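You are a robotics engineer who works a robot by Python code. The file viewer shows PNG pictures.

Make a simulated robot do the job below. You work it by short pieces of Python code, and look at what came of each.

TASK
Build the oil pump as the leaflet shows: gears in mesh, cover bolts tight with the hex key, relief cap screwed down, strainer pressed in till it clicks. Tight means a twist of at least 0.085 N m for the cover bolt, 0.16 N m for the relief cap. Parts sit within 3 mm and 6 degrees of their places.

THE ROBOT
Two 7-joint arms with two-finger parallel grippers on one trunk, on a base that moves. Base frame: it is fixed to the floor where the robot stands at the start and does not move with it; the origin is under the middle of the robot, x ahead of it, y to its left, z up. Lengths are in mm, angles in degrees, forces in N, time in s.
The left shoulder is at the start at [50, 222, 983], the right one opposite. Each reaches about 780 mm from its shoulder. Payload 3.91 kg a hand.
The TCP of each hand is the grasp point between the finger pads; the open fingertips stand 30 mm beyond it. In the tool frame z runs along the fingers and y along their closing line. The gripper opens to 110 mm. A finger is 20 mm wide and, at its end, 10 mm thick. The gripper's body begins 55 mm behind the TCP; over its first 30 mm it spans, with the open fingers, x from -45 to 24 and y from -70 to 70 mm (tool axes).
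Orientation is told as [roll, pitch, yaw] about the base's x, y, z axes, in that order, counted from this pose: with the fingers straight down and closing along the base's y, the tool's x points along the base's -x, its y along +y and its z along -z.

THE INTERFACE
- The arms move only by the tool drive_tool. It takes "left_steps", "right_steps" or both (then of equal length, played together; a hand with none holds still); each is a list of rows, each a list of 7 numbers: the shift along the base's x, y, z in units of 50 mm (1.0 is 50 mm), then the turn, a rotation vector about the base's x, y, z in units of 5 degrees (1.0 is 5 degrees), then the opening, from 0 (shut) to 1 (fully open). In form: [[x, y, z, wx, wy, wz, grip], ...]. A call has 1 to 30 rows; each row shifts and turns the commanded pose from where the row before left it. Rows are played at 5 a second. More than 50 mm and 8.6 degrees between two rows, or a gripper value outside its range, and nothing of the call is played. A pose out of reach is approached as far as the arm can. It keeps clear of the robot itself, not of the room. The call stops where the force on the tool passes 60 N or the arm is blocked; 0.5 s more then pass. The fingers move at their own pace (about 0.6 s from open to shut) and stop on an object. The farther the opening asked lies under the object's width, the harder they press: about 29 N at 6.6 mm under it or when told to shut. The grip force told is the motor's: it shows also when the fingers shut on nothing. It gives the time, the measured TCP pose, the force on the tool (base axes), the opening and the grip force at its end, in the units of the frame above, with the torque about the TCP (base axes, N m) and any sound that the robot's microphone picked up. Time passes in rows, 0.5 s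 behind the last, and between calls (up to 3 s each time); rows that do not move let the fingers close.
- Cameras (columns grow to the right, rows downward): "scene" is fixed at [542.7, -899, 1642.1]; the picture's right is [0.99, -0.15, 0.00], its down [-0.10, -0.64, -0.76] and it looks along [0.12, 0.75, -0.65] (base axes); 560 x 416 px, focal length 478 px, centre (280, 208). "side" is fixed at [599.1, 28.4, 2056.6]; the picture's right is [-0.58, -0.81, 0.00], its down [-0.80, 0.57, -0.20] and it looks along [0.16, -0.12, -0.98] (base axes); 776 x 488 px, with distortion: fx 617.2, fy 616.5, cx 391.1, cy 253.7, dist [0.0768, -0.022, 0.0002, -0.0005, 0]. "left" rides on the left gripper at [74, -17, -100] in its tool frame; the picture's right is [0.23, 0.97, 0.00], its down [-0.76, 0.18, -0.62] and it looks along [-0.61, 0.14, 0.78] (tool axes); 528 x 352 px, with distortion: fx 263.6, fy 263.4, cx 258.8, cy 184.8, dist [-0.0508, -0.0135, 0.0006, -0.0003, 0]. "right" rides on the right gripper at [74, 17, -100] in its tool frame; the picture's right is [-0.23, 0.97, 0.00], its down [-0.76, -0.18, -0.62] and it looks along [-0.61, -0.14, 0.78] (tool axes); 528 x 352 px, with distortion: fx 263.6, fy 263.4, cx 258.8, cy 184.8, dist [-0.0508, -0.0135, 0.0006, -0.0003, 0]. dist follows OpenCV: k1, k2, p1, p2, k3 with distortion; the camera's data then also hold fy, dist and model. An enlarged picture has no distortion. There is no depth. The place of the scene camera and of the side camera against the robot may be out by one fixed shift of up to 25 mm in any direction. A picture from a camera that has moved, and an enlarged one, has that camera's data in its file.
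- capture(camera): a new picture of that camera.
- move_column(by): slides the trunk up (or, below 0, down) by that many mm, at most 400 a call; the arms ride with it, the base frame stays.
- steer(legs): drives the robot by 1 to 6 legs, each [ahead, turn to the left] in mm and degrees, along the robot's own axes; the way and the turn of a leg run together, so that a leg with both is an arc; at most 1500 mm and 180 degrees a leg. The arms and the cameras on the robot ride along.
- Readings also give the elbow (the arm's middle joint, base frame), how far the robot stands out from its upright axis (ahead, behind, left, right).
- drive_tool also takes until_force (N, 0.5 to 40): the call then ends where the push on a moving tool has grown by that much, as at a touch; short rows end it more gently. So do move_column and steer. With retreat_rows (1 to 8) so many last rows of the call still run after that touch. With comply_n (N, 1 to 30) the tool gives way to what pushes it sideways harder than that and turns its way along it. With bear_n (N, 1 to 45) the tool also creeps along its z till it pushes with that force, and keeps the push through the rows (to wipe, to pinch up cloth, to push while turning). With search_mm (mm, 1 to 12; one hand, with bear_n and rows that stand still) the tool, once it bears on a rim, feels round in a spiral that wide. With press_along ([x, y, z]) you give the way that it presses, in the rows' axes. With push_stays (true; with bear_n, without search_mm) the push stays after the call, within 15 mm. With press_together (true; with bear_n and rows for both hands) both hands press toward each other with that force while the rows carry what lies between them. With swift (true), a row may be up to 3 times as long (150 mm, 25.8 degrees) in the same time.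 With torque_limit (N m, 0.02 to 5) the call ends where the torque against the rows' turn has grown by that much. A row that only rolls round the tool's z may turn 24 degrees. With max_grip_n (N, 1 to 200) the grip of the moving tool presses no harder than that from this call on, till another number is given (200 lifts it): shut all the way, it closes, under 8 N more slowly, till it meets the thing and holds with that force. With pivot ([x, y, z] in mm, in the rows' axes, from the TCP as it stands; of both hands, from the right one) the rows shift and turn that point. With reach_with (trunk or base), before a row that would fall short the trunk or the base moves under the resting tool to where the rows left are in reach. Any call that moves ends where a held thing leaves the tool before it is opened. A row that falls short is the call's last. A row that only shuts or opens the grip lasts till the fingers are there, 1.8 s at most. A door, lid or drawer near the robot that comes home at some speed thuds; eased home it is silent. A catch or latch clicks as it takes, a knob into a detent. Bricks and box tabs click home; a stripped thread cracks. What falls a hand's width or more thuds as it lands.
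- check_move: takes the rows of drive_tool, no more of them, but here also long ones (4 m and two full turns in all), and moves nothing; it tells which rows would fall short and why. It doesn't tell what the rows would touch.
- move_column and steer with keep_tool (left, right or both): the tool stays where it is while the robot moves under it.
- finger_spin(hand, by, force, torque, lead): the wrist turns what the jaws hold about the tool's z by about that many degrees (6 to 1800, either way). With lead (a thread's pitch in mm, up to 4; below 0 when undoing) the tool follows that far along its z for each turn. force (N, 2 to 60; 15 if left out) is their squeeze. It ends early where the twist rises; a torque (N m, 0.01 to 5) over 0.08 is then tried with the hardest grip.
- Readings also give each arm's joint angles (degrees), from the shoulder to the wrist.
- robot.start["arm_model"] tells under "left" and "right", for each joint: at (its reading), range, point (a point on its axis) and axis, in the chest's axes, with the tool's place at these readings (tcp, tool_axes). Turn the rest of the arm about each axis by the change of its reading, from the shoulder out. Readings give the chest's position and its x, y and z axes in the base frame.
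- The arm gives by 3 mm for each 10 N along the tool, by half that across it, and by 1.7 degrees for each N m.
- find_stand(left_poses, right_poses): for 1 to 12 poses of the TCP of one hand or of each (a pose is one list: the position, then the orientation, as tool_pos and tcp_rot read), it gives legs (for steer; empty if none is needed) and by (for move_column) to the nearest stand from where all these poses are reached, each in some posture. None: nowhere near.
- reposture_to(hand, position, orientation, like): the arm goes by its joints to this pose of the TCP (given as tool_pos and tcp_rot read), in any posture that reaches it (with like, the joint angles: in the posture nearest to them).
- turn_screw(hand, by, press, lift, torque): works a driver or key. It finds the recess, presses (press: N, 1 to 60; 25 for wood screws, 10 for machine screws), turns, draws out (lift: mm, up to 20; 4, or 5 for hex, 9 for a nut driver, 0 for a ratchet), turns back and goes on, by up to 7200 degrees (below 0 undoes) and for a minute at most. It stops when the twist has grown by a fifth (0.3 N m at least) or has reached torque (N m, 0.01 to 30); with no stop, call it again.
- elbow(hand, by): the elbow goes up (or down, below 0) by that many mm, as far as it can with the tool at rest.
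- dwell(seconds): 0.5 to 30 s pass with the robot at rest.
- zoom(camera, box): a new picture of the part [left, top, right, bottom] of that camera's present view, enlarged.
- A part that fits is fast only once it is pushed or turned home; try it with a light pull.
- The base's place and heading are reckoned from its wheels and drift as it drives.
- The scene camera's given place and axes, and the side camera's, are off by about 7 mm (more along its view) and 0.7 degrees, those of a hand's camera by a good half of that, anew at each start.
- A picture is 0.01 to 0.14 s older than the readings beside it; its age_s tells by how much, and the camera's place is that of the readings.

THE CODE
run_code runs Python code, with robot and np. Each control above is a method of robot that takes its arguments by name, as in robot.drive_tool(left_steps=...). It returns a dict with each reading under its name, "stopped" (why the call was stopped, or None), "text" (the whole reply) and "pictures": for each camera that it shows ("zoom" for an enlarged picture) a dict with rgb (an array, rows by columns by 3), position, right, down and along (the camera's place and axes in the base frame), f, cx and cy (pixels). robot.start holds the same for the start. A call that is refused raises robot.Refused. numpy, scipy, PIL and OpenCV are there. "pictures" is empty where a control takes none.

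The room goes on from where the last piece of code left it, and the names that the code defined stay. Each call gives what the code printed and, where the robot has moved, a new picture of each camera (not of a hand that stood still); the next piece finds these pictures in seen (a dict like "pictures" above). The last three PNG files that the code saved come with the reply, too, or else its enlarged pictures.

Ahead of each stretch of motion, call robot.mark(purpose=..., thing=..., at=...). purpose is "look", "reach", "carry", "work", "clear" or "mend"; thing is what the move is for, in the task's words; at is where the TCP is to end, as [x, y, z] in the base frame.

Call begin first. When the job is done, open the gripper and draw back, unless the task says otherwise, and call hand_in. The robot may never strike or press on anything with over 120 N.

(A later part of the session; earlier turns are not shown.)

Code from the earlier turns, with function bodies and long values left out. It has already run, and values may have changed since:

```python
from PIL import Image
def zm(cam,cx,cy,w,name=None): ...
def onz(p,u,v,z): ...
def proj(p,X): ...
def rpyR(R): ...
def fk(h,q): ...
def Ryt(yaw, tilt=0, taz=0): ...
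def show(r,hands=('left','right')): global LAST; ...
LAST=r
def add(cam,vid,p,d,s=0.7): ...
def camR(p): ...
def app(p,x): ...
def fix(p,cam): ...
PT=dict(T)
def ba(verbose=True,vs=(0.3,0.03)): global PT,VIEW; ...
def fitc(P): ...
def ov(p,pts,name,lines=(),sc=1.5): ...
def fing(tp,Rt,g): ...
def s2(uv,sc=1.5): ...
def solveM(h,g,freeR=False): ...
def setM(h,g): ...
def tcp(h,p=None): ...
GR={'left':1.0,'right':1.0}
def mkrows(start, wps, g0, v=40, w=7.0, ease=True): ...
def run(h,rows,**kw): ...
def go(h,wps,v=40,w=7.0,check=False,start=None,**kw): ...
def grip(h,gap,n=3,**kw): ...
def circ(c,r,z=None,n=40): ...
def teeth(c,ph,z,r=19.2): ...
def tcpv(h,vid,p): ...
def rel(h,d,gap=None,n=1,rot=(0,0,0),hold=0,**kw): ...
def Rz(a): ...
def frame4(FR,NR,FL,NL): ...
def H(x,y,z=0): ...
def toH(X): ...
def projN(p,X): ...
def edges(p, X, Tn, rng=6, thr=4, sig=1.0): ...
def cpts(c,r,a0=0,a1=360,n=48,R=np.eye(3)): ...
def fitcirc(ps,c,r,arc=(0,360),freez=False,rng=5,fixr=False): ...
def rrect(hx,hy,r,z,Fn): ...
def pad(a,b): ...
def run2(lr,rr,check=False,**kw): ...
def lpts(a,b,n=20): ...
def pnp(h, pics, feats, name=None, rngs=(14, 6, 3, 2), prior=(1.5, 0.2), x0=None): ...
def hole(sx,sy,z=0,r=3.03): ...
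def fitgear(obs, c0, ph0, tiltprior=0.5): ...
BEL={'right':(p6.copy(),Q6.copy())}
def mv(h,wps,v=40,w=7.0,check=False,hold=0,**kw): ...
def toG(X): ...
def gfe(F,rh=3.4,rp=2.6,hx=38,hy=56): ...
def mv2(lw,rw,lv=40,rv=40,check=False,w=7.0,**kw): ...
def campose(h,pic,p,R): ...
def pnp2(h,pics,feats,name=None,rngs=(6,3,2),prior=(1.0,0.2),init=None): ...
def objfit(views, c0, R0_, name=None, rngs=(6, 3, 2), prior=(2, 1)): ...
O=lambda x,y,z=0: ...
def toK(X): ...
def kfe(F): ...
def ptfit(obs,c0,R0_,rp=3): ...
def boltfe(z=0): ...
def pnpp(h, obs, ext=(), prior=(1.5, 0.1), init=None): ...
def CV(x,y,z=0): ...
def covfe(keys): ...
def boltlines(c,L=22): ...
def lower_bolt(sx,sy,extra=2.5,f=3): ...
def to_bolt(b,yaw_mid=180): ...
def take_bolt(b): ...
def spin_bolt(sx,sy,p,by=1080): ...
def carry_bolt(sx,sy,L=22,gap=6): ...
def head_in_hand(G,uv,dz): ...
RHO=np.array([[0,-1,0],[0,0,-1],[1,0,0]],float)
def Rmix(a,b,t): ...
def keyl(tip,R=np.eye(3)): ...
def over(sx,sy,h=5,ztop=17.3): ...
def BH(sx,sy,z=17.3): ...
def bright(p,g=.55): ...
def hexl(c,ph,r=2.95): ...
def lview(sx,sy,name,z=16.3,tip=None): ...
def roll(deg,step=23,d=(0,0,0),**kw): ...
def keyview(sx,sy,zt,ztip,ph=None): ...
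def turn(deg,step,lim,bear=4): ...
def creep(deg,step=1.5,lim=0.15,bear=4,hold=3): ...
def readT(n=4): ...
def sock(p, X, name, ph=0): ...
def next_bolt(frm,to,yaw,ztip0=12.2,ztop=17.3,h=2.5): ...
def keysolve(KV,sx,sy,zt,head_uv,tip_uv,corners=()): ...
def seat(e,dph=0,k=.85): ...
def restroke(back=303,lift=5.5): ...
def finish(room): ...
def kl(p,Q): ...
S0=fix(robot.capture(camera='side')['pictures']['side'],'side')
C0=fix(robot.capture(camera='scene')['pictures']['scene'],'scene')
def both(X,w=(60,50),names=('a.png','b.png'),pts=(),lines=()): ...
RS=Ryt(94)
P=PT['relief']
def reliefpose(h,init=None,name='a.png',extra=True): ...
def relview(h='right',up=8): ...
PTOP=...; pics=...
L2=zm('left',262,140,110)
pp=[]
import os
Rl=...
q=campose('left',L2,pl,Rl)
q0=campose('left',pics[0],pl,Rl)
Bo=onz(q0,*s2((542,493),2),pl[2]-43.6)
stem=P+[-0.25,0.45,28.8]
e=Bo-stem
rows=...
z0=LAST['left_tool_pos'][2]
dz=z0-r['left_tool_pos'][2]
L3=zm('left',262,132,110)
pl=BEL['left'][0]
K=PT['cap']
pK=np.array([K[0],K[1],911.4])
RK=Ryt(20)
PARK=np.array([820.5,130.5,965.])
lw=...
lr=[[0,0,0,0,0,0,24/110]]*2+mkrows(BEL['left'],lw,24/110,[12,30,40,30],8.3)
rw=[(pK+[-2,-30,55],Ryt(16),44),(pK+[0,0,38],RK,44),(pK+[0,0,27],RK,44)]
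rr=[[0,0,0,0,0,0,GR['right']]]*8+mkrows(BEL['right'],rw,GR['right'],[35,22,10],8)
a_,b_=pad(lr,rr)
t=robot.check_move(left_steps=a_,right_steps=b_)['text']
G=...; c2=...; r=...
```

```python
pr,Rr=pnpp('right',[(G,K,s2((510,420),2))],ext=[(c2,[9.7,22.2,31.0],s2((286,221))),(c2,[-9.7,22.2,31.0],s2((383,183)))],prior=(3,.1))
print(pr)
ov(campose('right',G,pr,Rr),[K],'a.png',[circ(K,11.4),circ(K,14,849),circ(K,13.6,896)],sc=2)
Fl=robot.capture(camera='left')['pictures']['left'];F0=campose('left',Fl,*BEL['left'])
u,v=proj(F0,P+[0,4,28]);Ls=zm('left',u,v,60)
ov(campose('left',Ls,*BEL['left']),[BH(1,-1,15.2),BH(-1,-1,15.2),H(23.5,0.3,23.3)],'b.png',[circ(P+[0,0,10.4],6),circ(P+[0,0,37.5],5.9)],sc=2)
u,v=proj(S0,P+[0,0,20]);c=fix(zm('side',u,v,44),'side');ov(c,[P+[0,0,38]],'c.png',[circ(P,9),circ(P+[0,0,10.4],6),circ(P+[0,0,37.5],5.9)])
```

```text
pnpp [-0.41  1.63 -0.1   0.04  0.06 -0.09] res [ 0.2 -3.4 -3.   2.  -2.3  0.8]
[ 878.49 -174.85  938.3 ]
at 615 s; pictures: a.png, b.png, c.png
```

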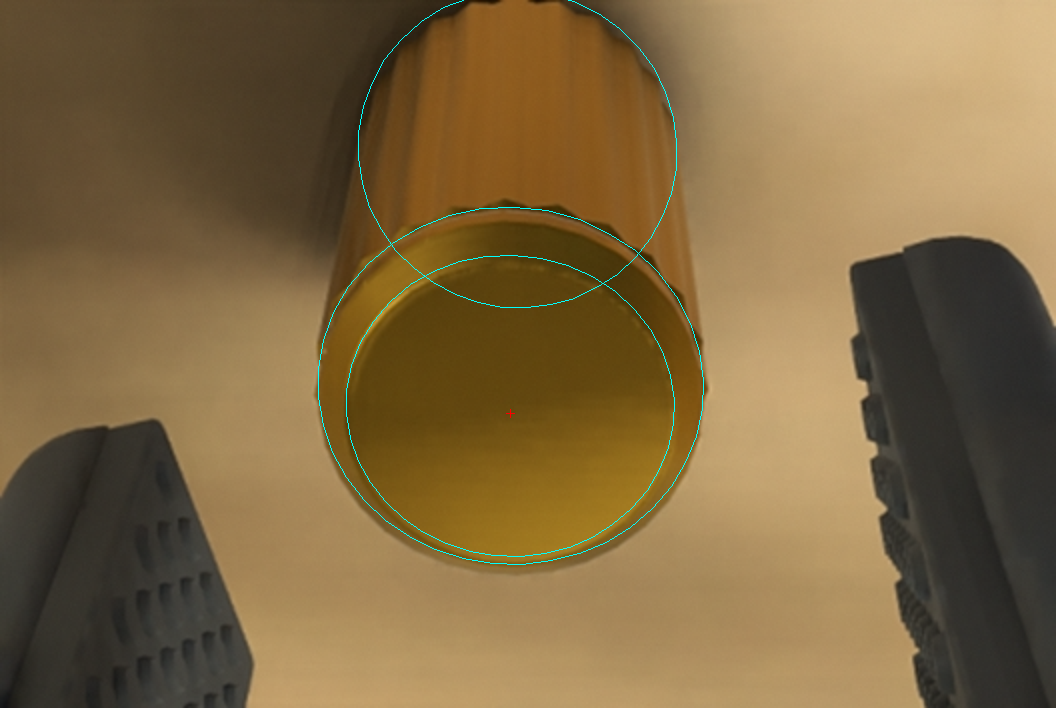

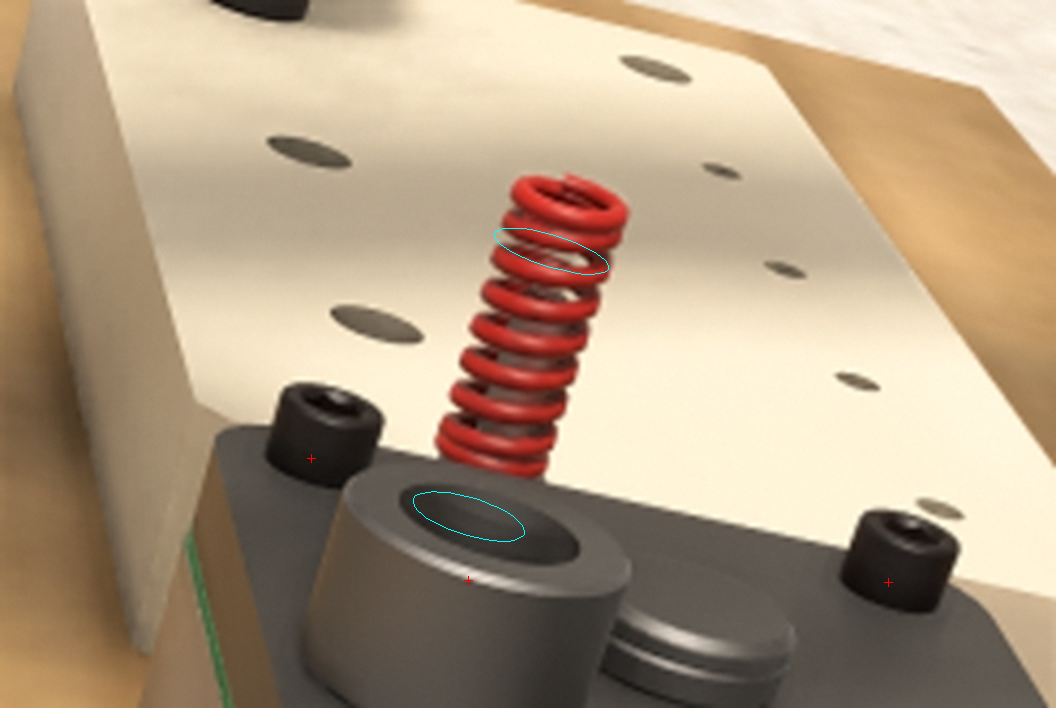

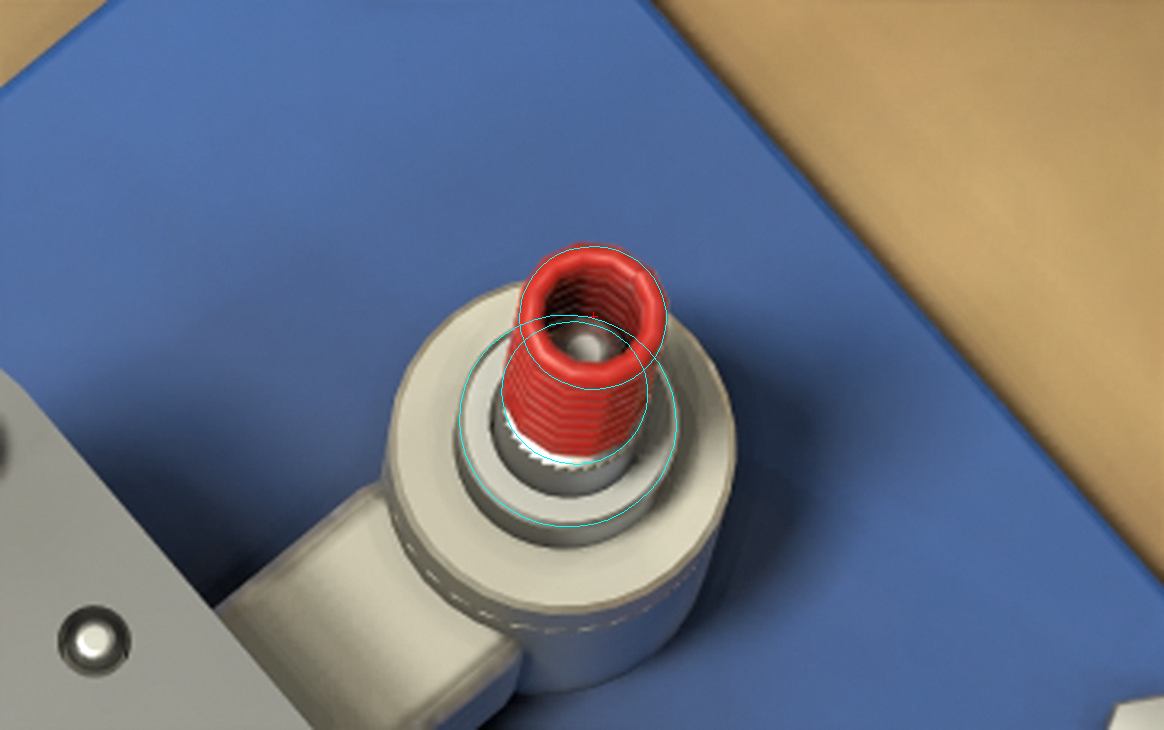

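```python
BEL['right']=(pr+[-0.2,-0.1,-0.3],Rr)
robot.mark(purpose='reach',thing='relief cap',at=list(pK))
r=mv('right',[(pK+[0,0,16],RK,42),(pK,RK,37)],v=8)
G=zm('right',254,135,150);ov(campose('right',G,*BEL['right']),[K],'a.png',[circ(K,11.4),circ(K,14,849),circ(K,13.6,896)],sc=2)
u,v=proj(C0,K+[0,0,-12]);c2=fix(zm('scene',u,v,60),'scene');ov(c2,[K],'b.png',fing(*BEL['right'],37))
```

```text
right [879.8, -180.3, 910.9] [0.1, -0.1, 19.5] F [0.3, 0.0, -0.4] T [-0.01, 0.03, -0.02] gap 37.5 0.0 q [88.0, 30.0, -83.0, 72.0, -93.0, 95.0, -158.0]
  > right joints allow a turn about the tool's z of: [330.0, -10.0]
   aim [ 878.91 -176.48  911.4 ] cam [ 876.23 -179.79  911.64]
at 616 s; pictures: scene, right, side, a.png, b.png
```

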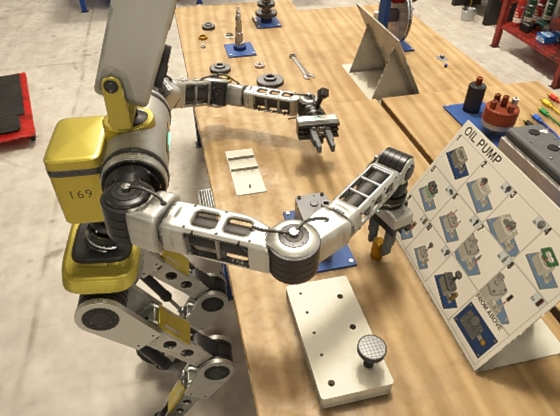

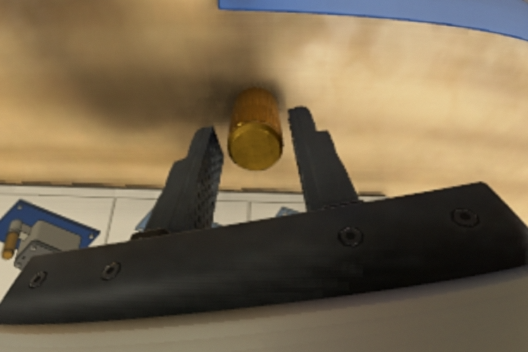

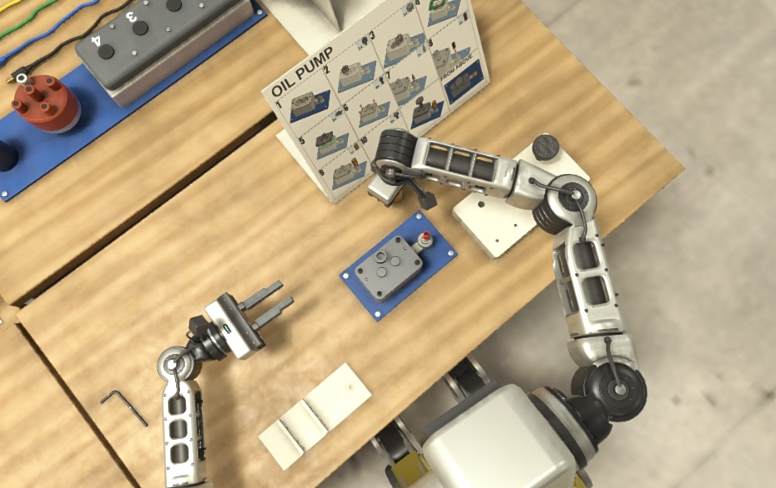

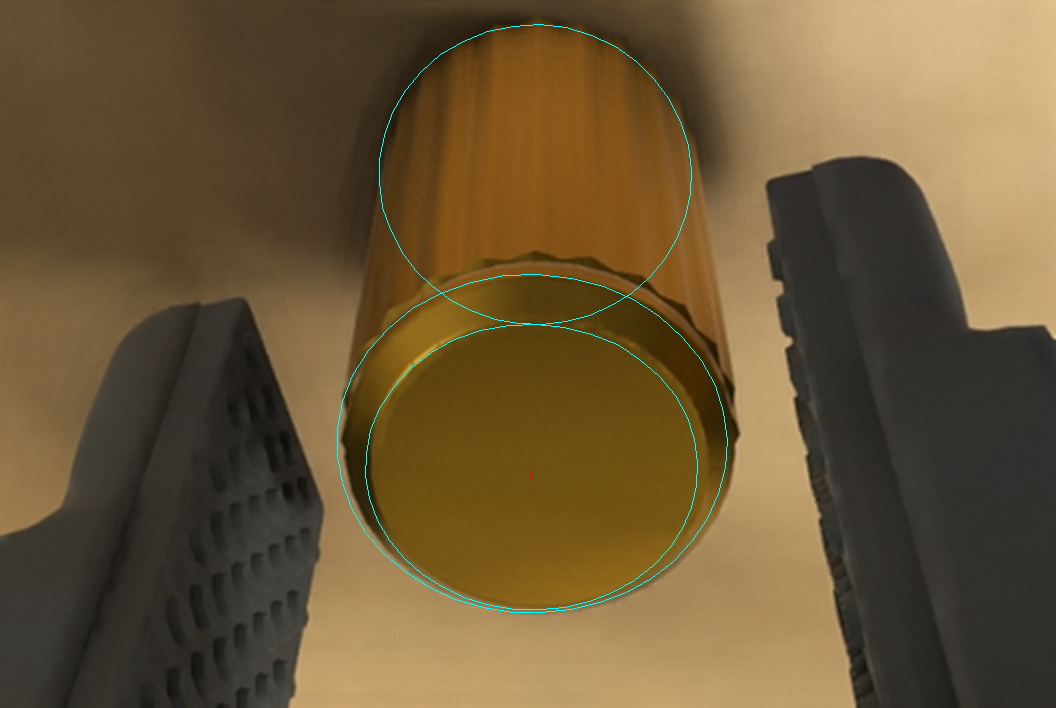

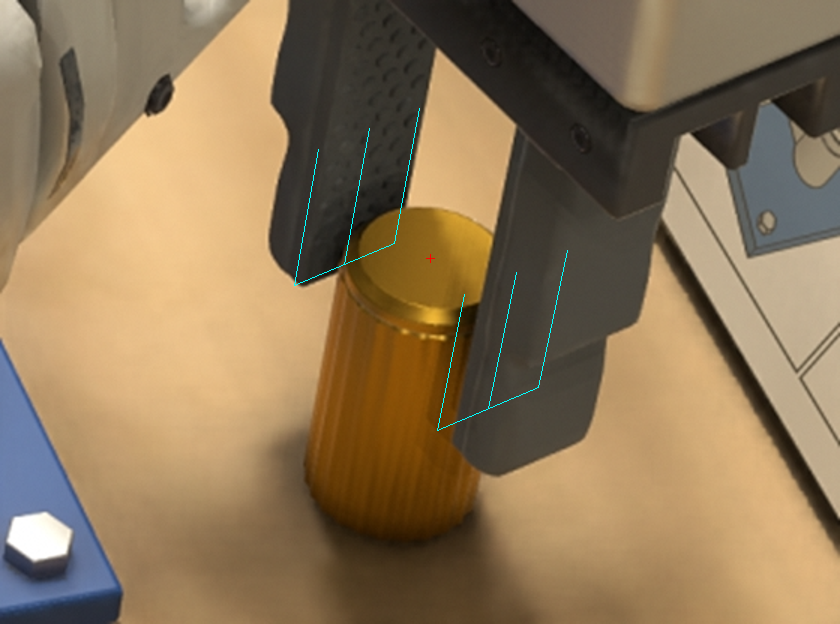

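```python
r=run('right',[[-0.6/50,0.3/50,0,0,0,0,30/110],[0,0,0,0,0,0,0],[0,0,0,0,0,0,0]])
G0=zm('right',254,135,150)
RC=Ryt(40);hovK=np.array([P[0],P[1],936+62.4+5])
w=[(pK+[0,0,18],RK,None),(pK+[-18,1,75],Ryt(26),None),(hovK+[40,-2,14],Ryt(35),None),(hovK+[0,0,9],RC,None),(hovK,RC,None)]
t=robot.check_move(right_steps=mkrows(BEL['right'],w,0,[12,30,30,20,6]))['text'];print(t)
if t.startswith('every row') and 24<r['right_finger_gap']<29:
    robot.mark(purpose='carry',thing='relief cap',at=list(hovK))
    r=mv('right',w,v=[12,30,30,20,6])
    G1=zm('right',254,135,150)
    Image.fromarray(np.hstack([np.asarray(G0['rgb'])[:,140:400],np.asarray(G1['rgb'])[:,140:400]]).astype(np.uint8)).resize((1040,704),Image.BICUBIC).save('a.png')
    KB=BEL['right'][0]-[0,0,62.4]
    u,v=proj(C0,P+[0,0,30]);c=fix(zm('scene',u,v,60),'scene');ov(c,[KB],'b.png',[circ(P,9),circ(KB,14),circ(KB+[0,0,49.7],11.4)])
    F0=campose('left',robot.capture(camera='left')['pictures']['left'],*BEL['left']);u,v=proj(F0,P+[0,4,45]);Ls=zm('left',u,v,90);ov(campose('left',Ls,*BEL['left']),[],'c.png',sc=2)
```

```text
right [877.9, -177.5, 910.6] [0.1, -0.1, 19.5] F [-0.1, 0.2, 0.6] T [0.02, 0.01, 0.0] gap 26.7 28.7 q [88.0, 30.0, -83.0, 72.0, -93.0, 95.0, -158.0]
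  > right joints allow a turn about the tool's z of: [330.0, -10.0]
every row is in reach
right [762.8, -168.8, 1002.9] [0.2, -0.2, 39.4] F [-0.2, 0.5, -1.1] T [0.04, -0.03, 0.02] gap 26.7 28.4 q [99.0, 42.0, -80.0, 102.0, -80.0, 104.0, -158.0]
  > right joints allow a turn about the tool's z of: [330.0, -10.0]
   aim [ 764.2 -167.3 1003.4] cam [ 759.57 -169.08 1003.81]
at 620 s; pictures: scene, right, side, a.png, b.png, c.png
```

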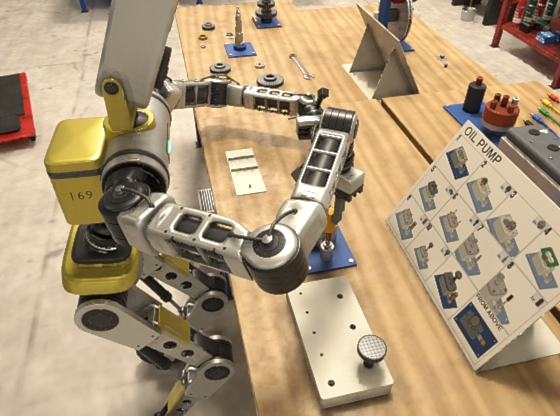

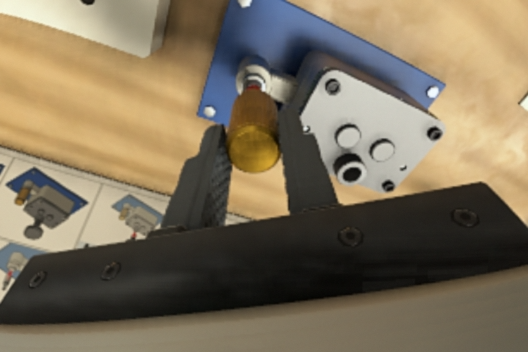

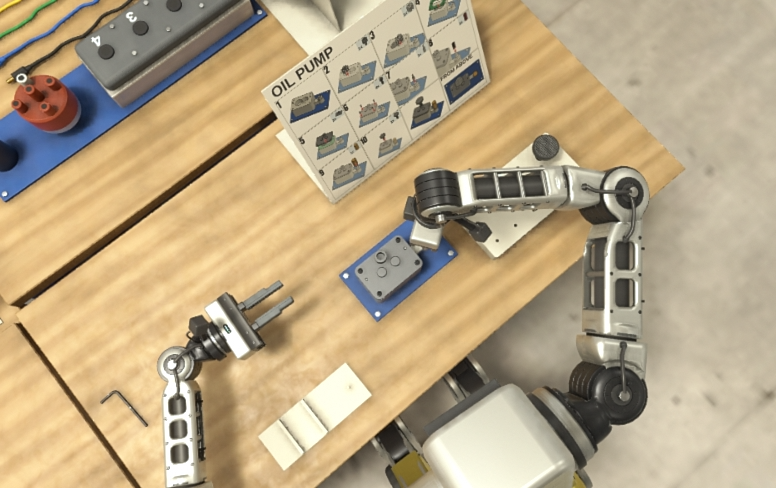

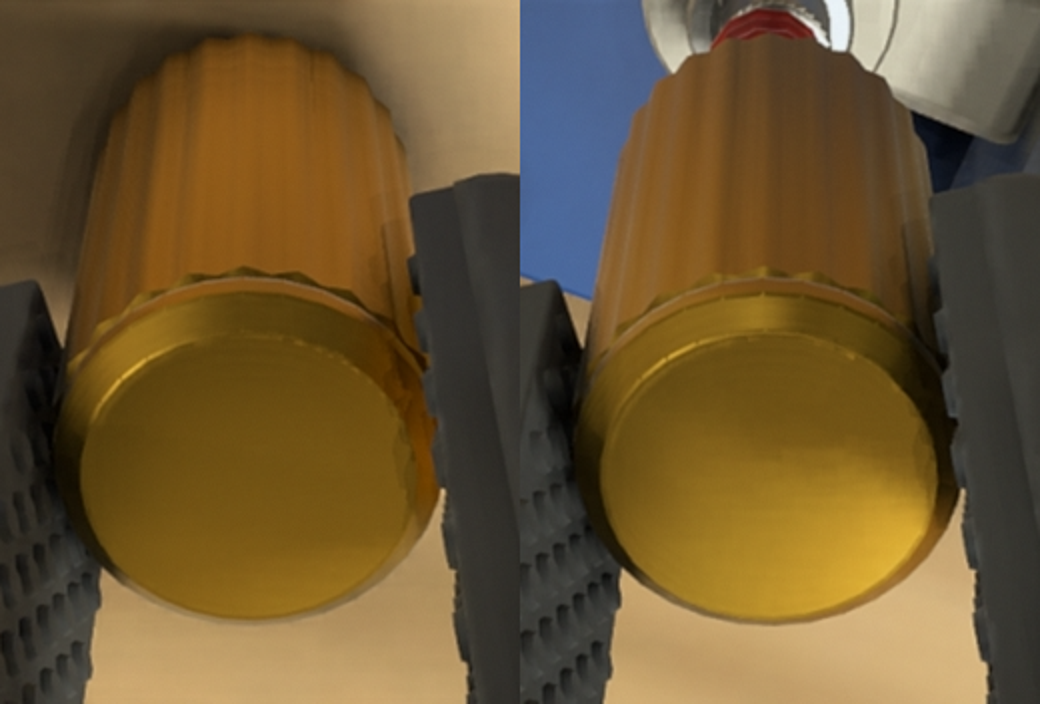

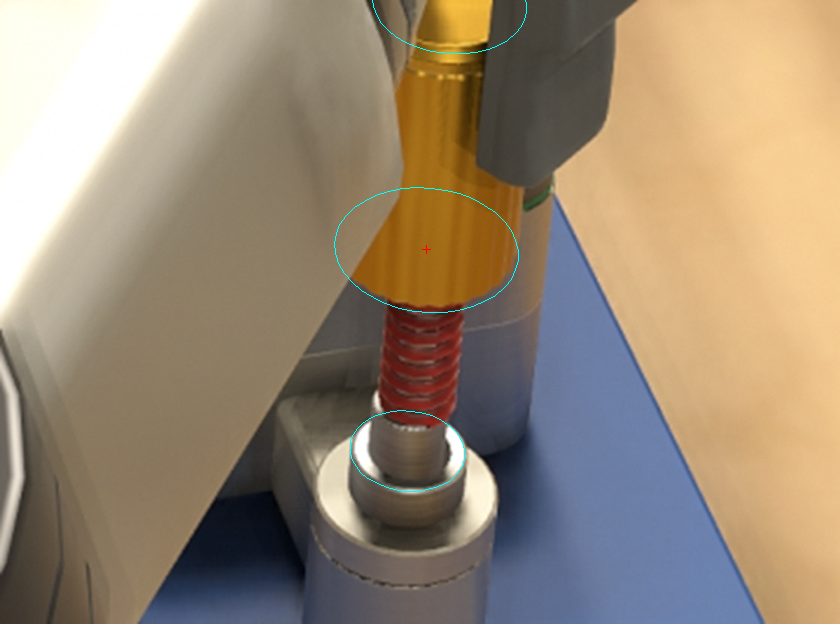

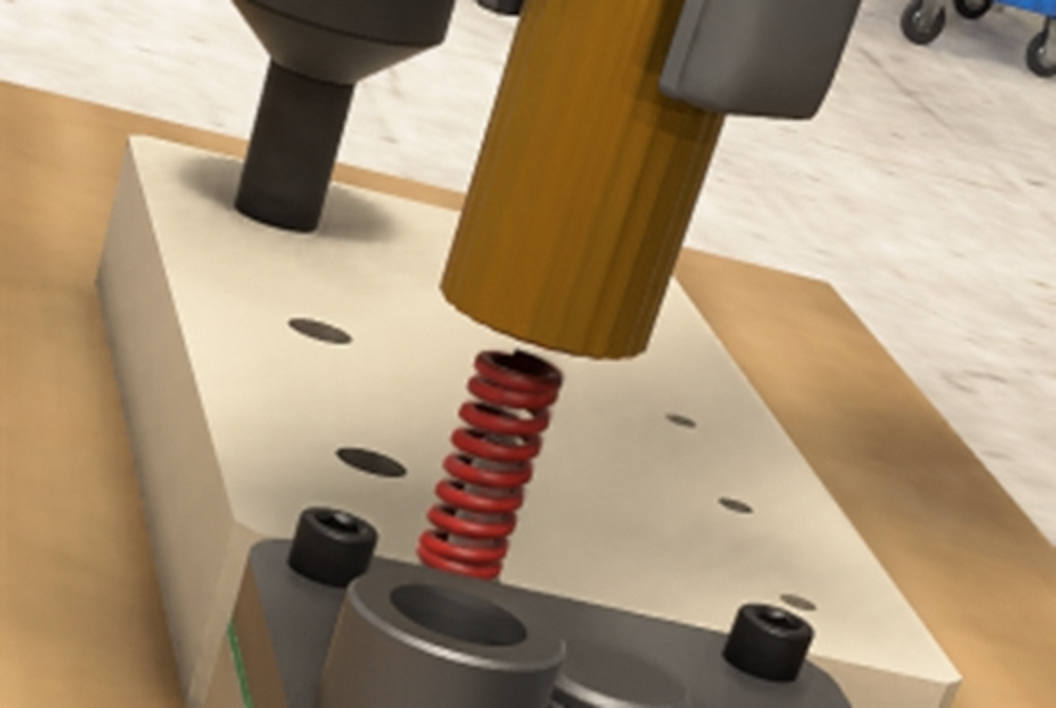

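```python
F0=campose('right',robot.capture(camera='right')['pictures']['right'],*BEL['right'])
XS=[BH(-1,-1,15.2),BH(-1,1,15.2),PT['plate_FR'],P-[0,0,8]];pp=[];ims=[]
for X,rr_ in zip(XS,(3.25,3.25,4,14.3)):
    u,v=proj(F0,X);pp.append(zm('right',u,v,60))
    ov(campose('right',pp[-1],*BEL['right']),[X],'t.png',[circ(X,rr_)],sc=1.5);ims.append(np.asarray(Image.open('t.png')))
os.remove('t.png')
Image.fromarray(np.hstack(ims[:2])).save('a.png');Image.fromarray(np.hstack(ims[2:])).save('b.png')
```

```text
at 620 s; pictures: a.png, b.png
```

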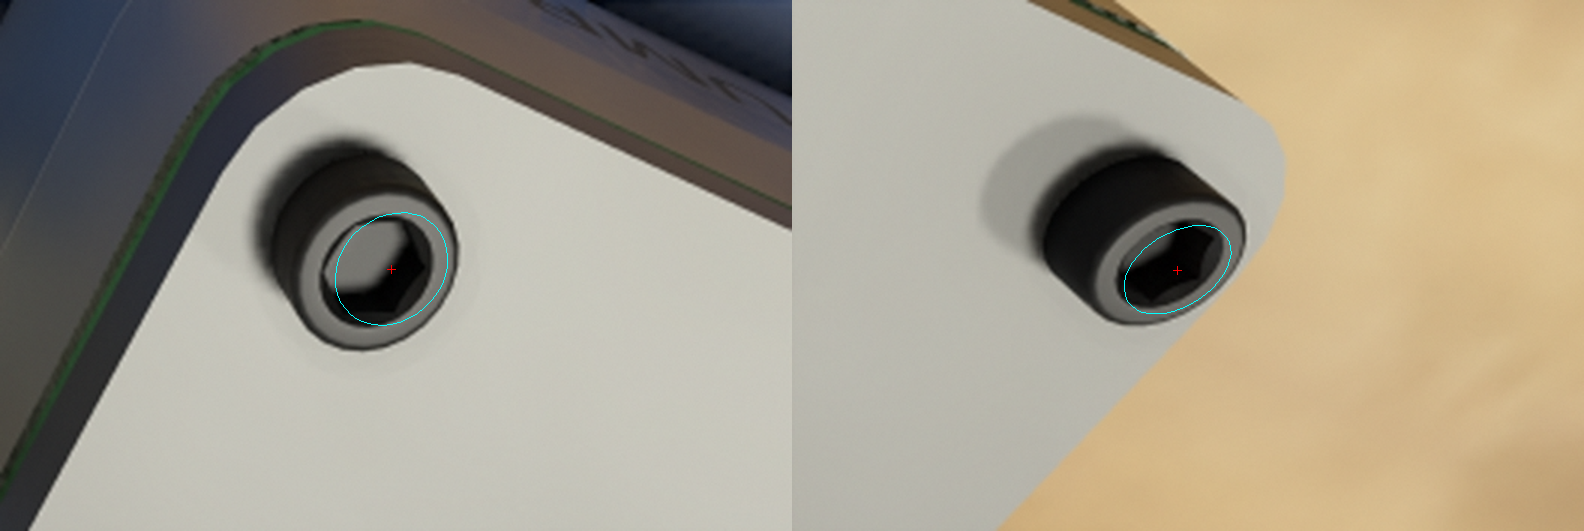

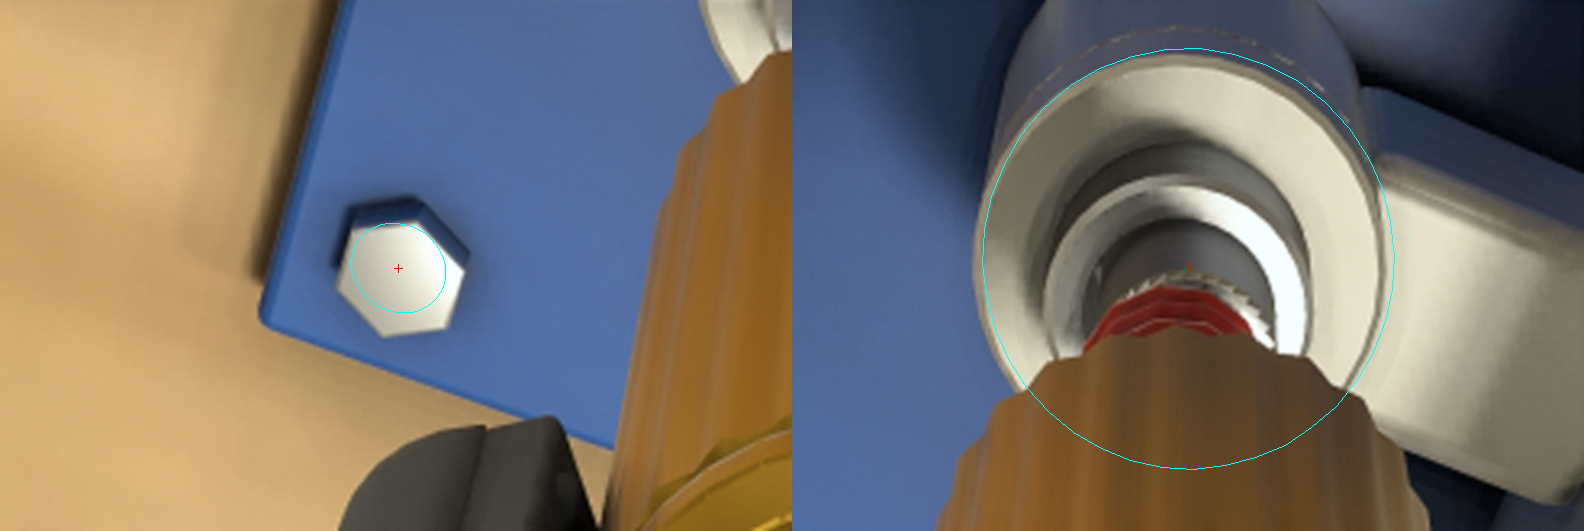

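```python
pr,Rr=pnpp('right',[(pp[0],XS[0],s2((376,272))),(pp[1],XS[1],s2((1170-792,265))),(pp[2],XS[2],s2((401,279))),(pp[3],XS[3],s2((1178-792,274)))],prior=(4,.4))
print(pr,rpyR(Rr))
q=campose('right',G1,pr,Rr)
for dz in (-.7,0,.7):
    T_=onz(q,263.6,240.5,pr[2]-12.4-dz);print(dz,'top in tool',Rr.T@(T_-pr))
KBt=np.array([-0.3,0,62.1]);KB=pr+Rr@KBt;print('cap bottom-P',KB-P)
def cc(p,R,z,r): return [p+R@np.array([KBt[0]+r*np.cos(a),KBt[1]+r*np.sin(a),z]) for a in np.linspace(0,2*np.pi,40)]
ov(q,[],'a.png',[cc(pr,Rr,62.1,13.8),cc(pr,Rr,12.4,11.4)],sc=2)
ov(c,[KB],'b.png',[circ(P,9),cc(pr,Rr,62.1,13.8),cc(pr,Rr,12.4,11.4)])
pl,Rl=pnpp('left',[(Ls,BH(1,-1,15.2),s2((338,526),2)),(Ls,BH(-1,-1,15.2),s2((775,621),2)),(Ls,H(23.5,0.6,23.3),s2((458,616),2))],prior=(3,1))
ov(campose('left',Ls,pl,Rl),[KB],'c.png',[cc(pr,Rr,62.1,13.8),circ(P+[0,0,37.5],5.9)],sc=2)
```

```text
pnpp [-0.85  0.71  0.72 -0.27  0.05 -0.41] res [-0.7 -0.4  0.2 -0.1 -1.3 -0.9  1.7  1.2]
[ 763.35 -166.59 1004.12] [-0.17  0.21 39.59]
-0.7 top in tool [ 0.2  -0.24 11.7 ]
0 top in tool [-0.22 -0.35 12.4 ]
0.7 top in tool [-0.64 -0.46 13.1 ]
cap bottom-P [-0.67  0.61 44.12]
pnpp [ 0.73  2.35 -3.14  0.34 -0.    0.1 ] res [-0.2 -0.2  0.2 -0.  -0.   0.3]
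at 620 s; pictures: a.png, b.png, c.png
```

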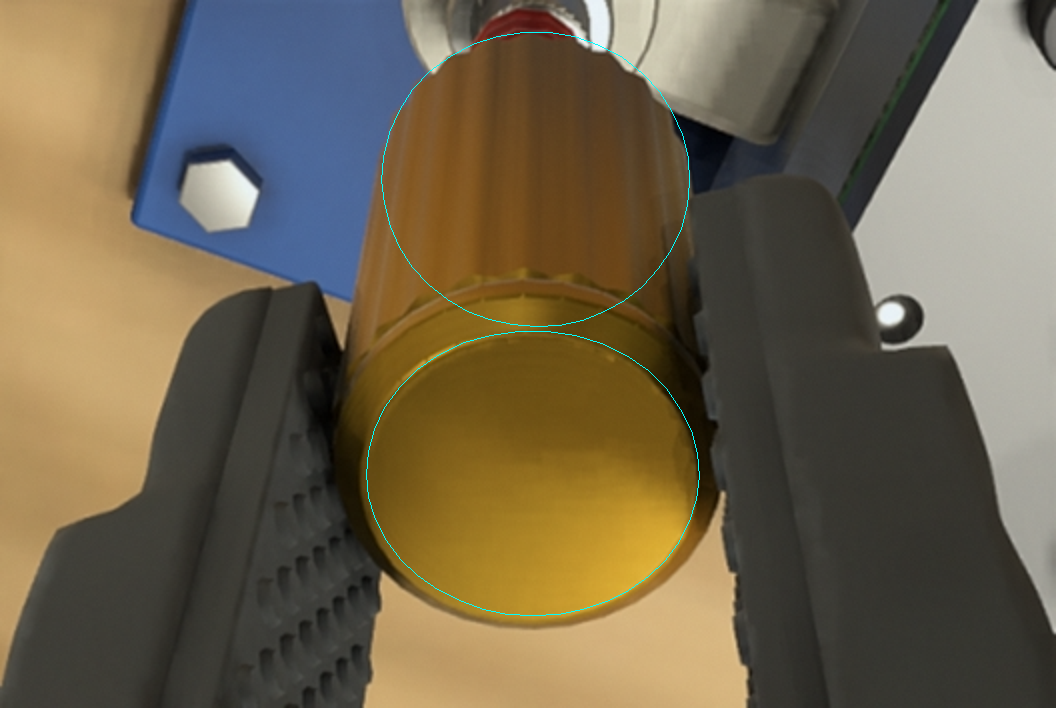

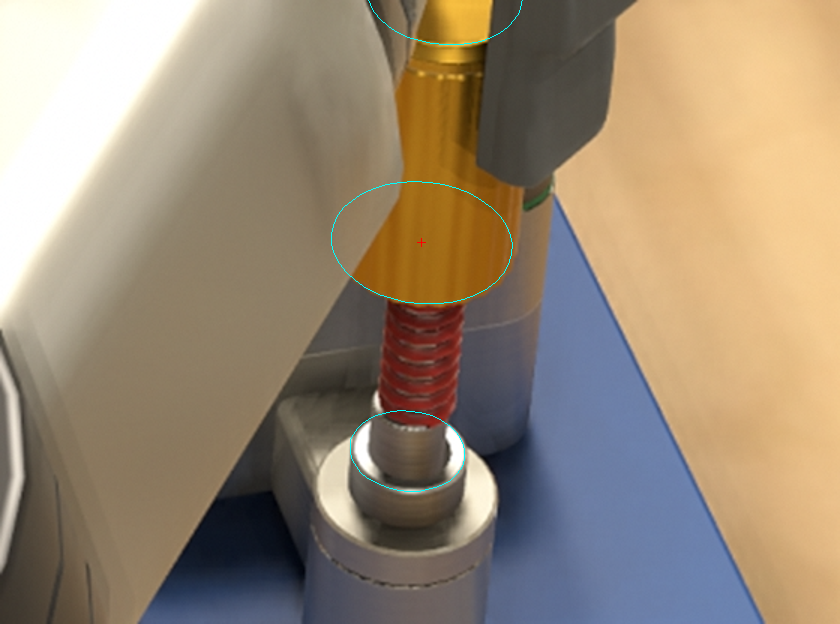

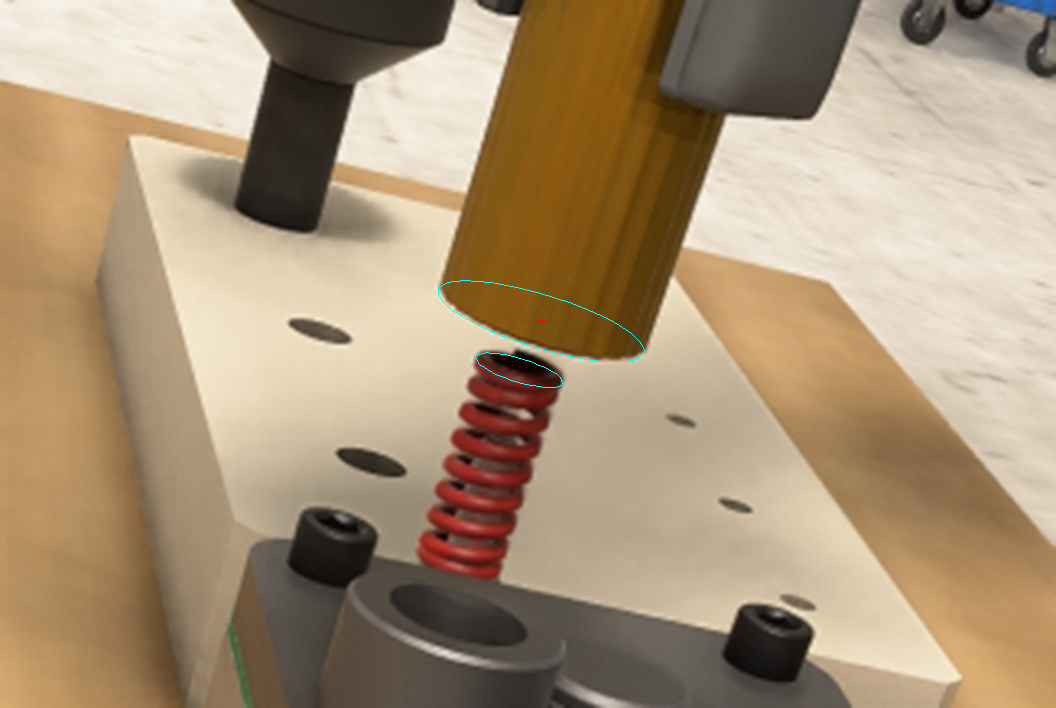

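```python
BEL['right']=(pr+[0.15,-0.15,0],Rr);BEL['left']=(pl,Rl)
RC=Ryt(39.6);tg=P+[0,0,3]-RC@KBt
robot.mark(purpose='carry',thing='relief cap',at=list(tg))
r=mv('right',[(tg+[0,0,36],RC,None),(tg,RC,None)],v=[3,4.5],until_force=3)
p=BEL['right'][0]
u,v=proj(C0,P+[0,0,2]);c=fix(zm('scene',u,v,40),'scene');ov(c,[],'b.png',[circ(P,9),cc(p,RC,62.1,13.8),circ(P-[0,0,8],14)])
F0=campose('right',robot.capture(camera='right')['pictures']['right'],*BEL['right'])
XS=[BH(-1,-1,15.2),BH(-1,1,15.2),PT['plate_FR'],P-[0,0,8]];pp=[];ims=[]
for X,rr_ in zip(XS,(3.25,3.25,4,14.3)):
    u,v=proj(F0,X);pp.append(zm('right',u,v,60))
    ov(campose('right',pp[-1],*BEL['right']),[X],'t.png',[circ(X,rr_),cc(p,RC,62.1,13.8)],sc=1.5);ims.append(np.asarray(Image.open('t.png')))
os.remove('t.png')
Image.fromarray(np.hstack(ims[:2])).save('a.png');Image.fromarray(np.hstack(ims[2:])).save('c.png')
```

```text
right [764.5, -169.4, 963.1] [0.2, -0.2, 39.4] F [0.7, 0.1, -0.8] T [-0.04, 0.0, 0.0] gap 26.7 28.9 q [95.0, 44.0, -83.0, 104.0, -84.0, 99.0, -158.0]
  > right joints allow a turn about the tool's z of: [330.0, -10.0]
   aim [ 763.97 -167.49  963.  ] cam [ 761.59 -169.93  962.64]
at 622 s; pictures: scene, right, side, b.png, a.png, c.png
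```

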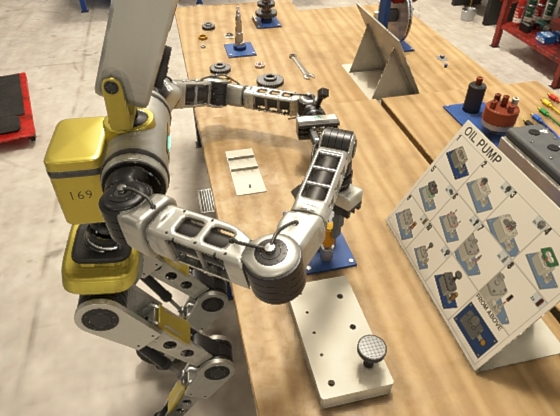

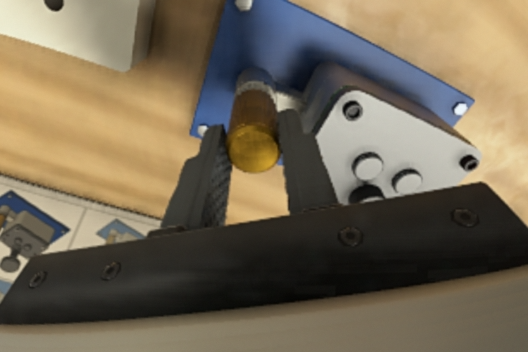

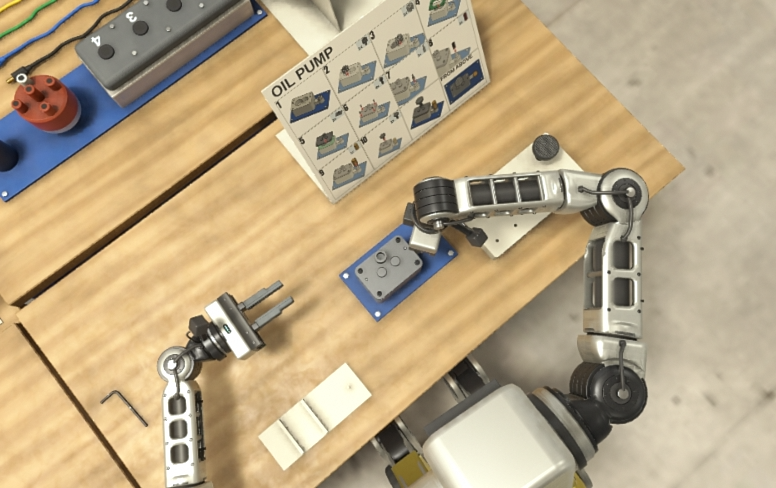

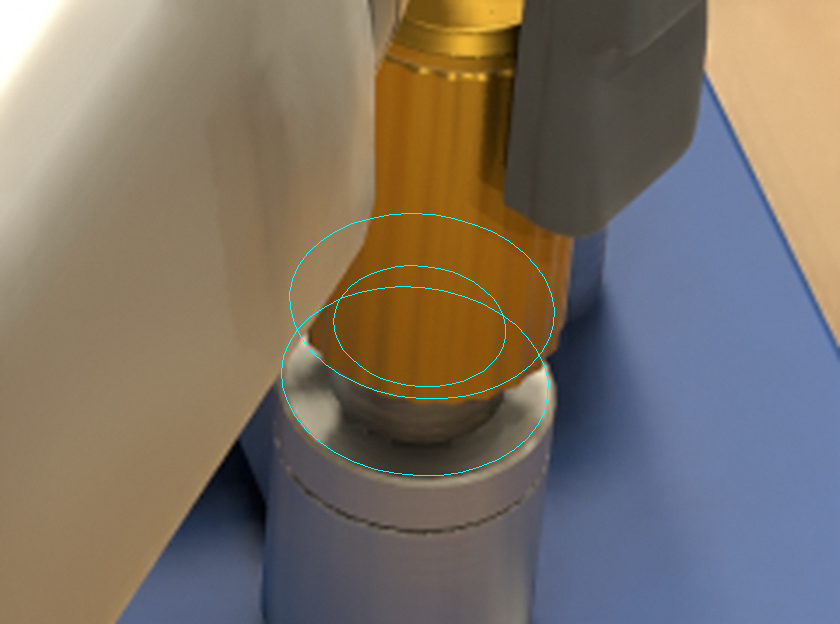

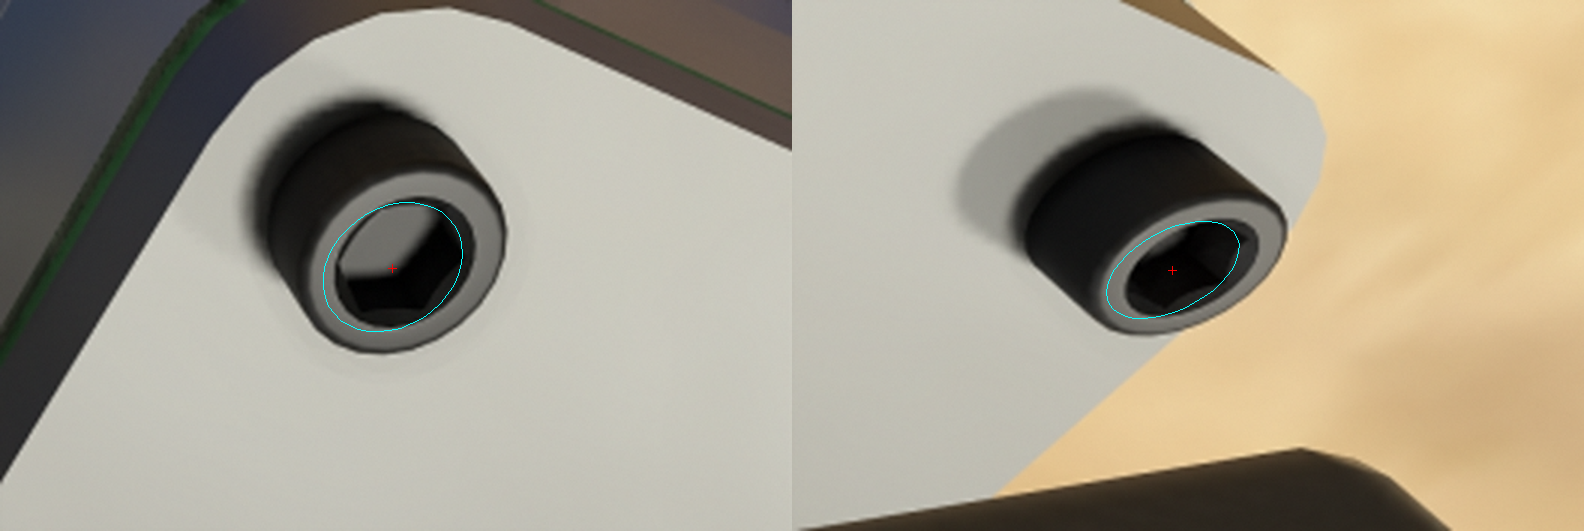

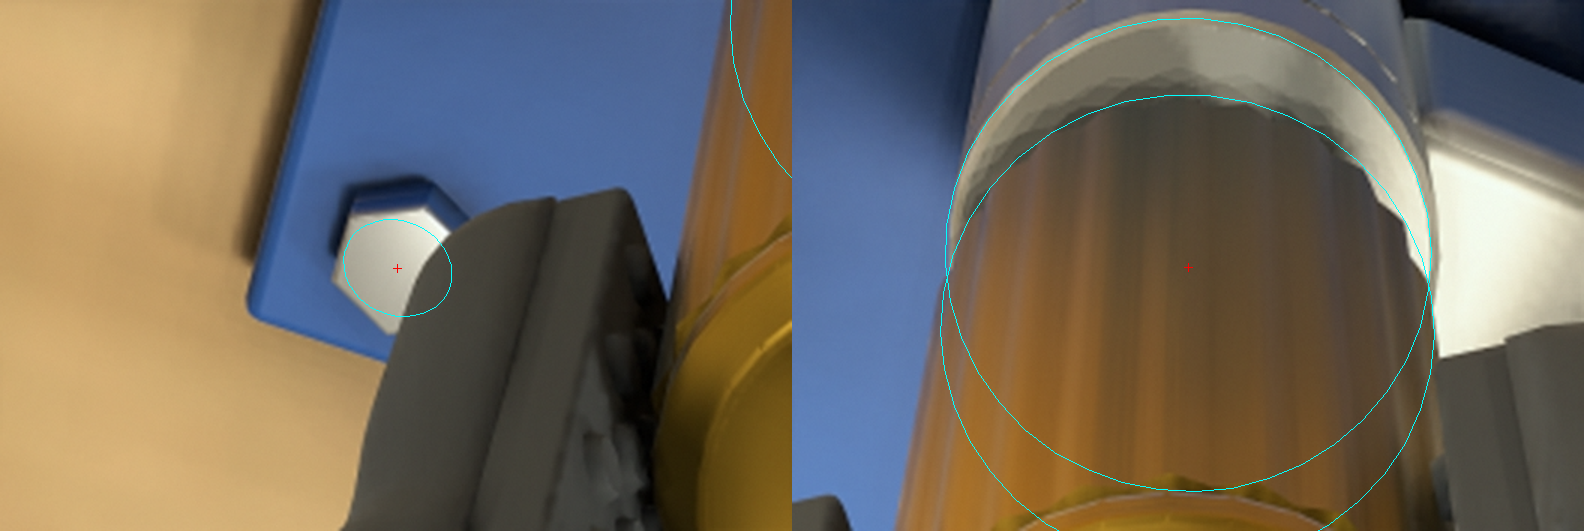

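```python
cu=proj(c,p+RC@KBt)+np.array([9,2])/1.5
pr,Rr=pnpp('right',[(pp[0],XS[0],s2((405,262))),(pp[1],XS[1],s2((1191-792,267))),(pp[2],XS[2],s2((401,270))),(pp[3],XS[3],s2((1190-792,263)))],ext=[(c,KBt,cu)],prior=(4,.4))
e=pr+Rr@KBt-P;print(e,rpyR(Rr))
robot.mark(purpose='carry',thing='relief cap',at=list(pr-e-[0,0,3]))
rows=[[-e[0]*.8/50,-e[1]*.8/50,-.5/50,0,0,0,0]]+[[0,0,-1.2/50,0,0,0,0]]*11
z0=LAST['right_tool_pos'][2];r=run('right',rows,until_force=5);dz=z0-r['right_tool_pos'][2];print('went',dz)
BEL['right']=(pr-e*[1,1,0]-[0,0,dz],Rr)
def capview(zb):
    u,v=proj(C0,P+[0,0,2]);c=fix(zm('scene',u,v,40),'scene');ov(c,[],'b.png',[circ(P+[0,0,z],13.8)[24:38] for z in zb]+[circ(P-[0,0,8],14)[24:38]])
    G=zm('right',254,105,80);ov(G,[],'a.png',sc=2);return c,G
c,G=capview((0,-2,-4,-6))
```

```text
pnpp [ 0.73  0.05 -0.58 -0.06  0.15 -0.03] res [-0.5 -0.8  0.2  0.1 -1.1 -0.9  1.9  0.2 -2.7  1. ]
[ 0.57 -0.01  2.42] [ 0.05  0.15 39.57]
STOPPED stopped in row 7 (right hand): the force on the tool changed by as much as was asked; the commanded pose now lies on the row's line, as far along as the tool got
right [765.8, -169.8, 959.5] [0.2, -0.2, 39.4] F [0.6, 0.9, -0.3] T [-0.02, -0.01, 0.0] gap 26.7 29.1 q [95.0, 44.0, -83.0, 105.0, -84.0, 98.0, -158.0]
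  > right joints allow a turn about the tool's z of: [330.0, -10.0]
  > stopped in row 7 (right hand): the force on the tool changed by as much as was asked; the commanded pose now lies on the row's line, as far along as the tool got
went 3.6000000000000227
at 624 s; pictures: scene, right, side, b.png, a.png
```

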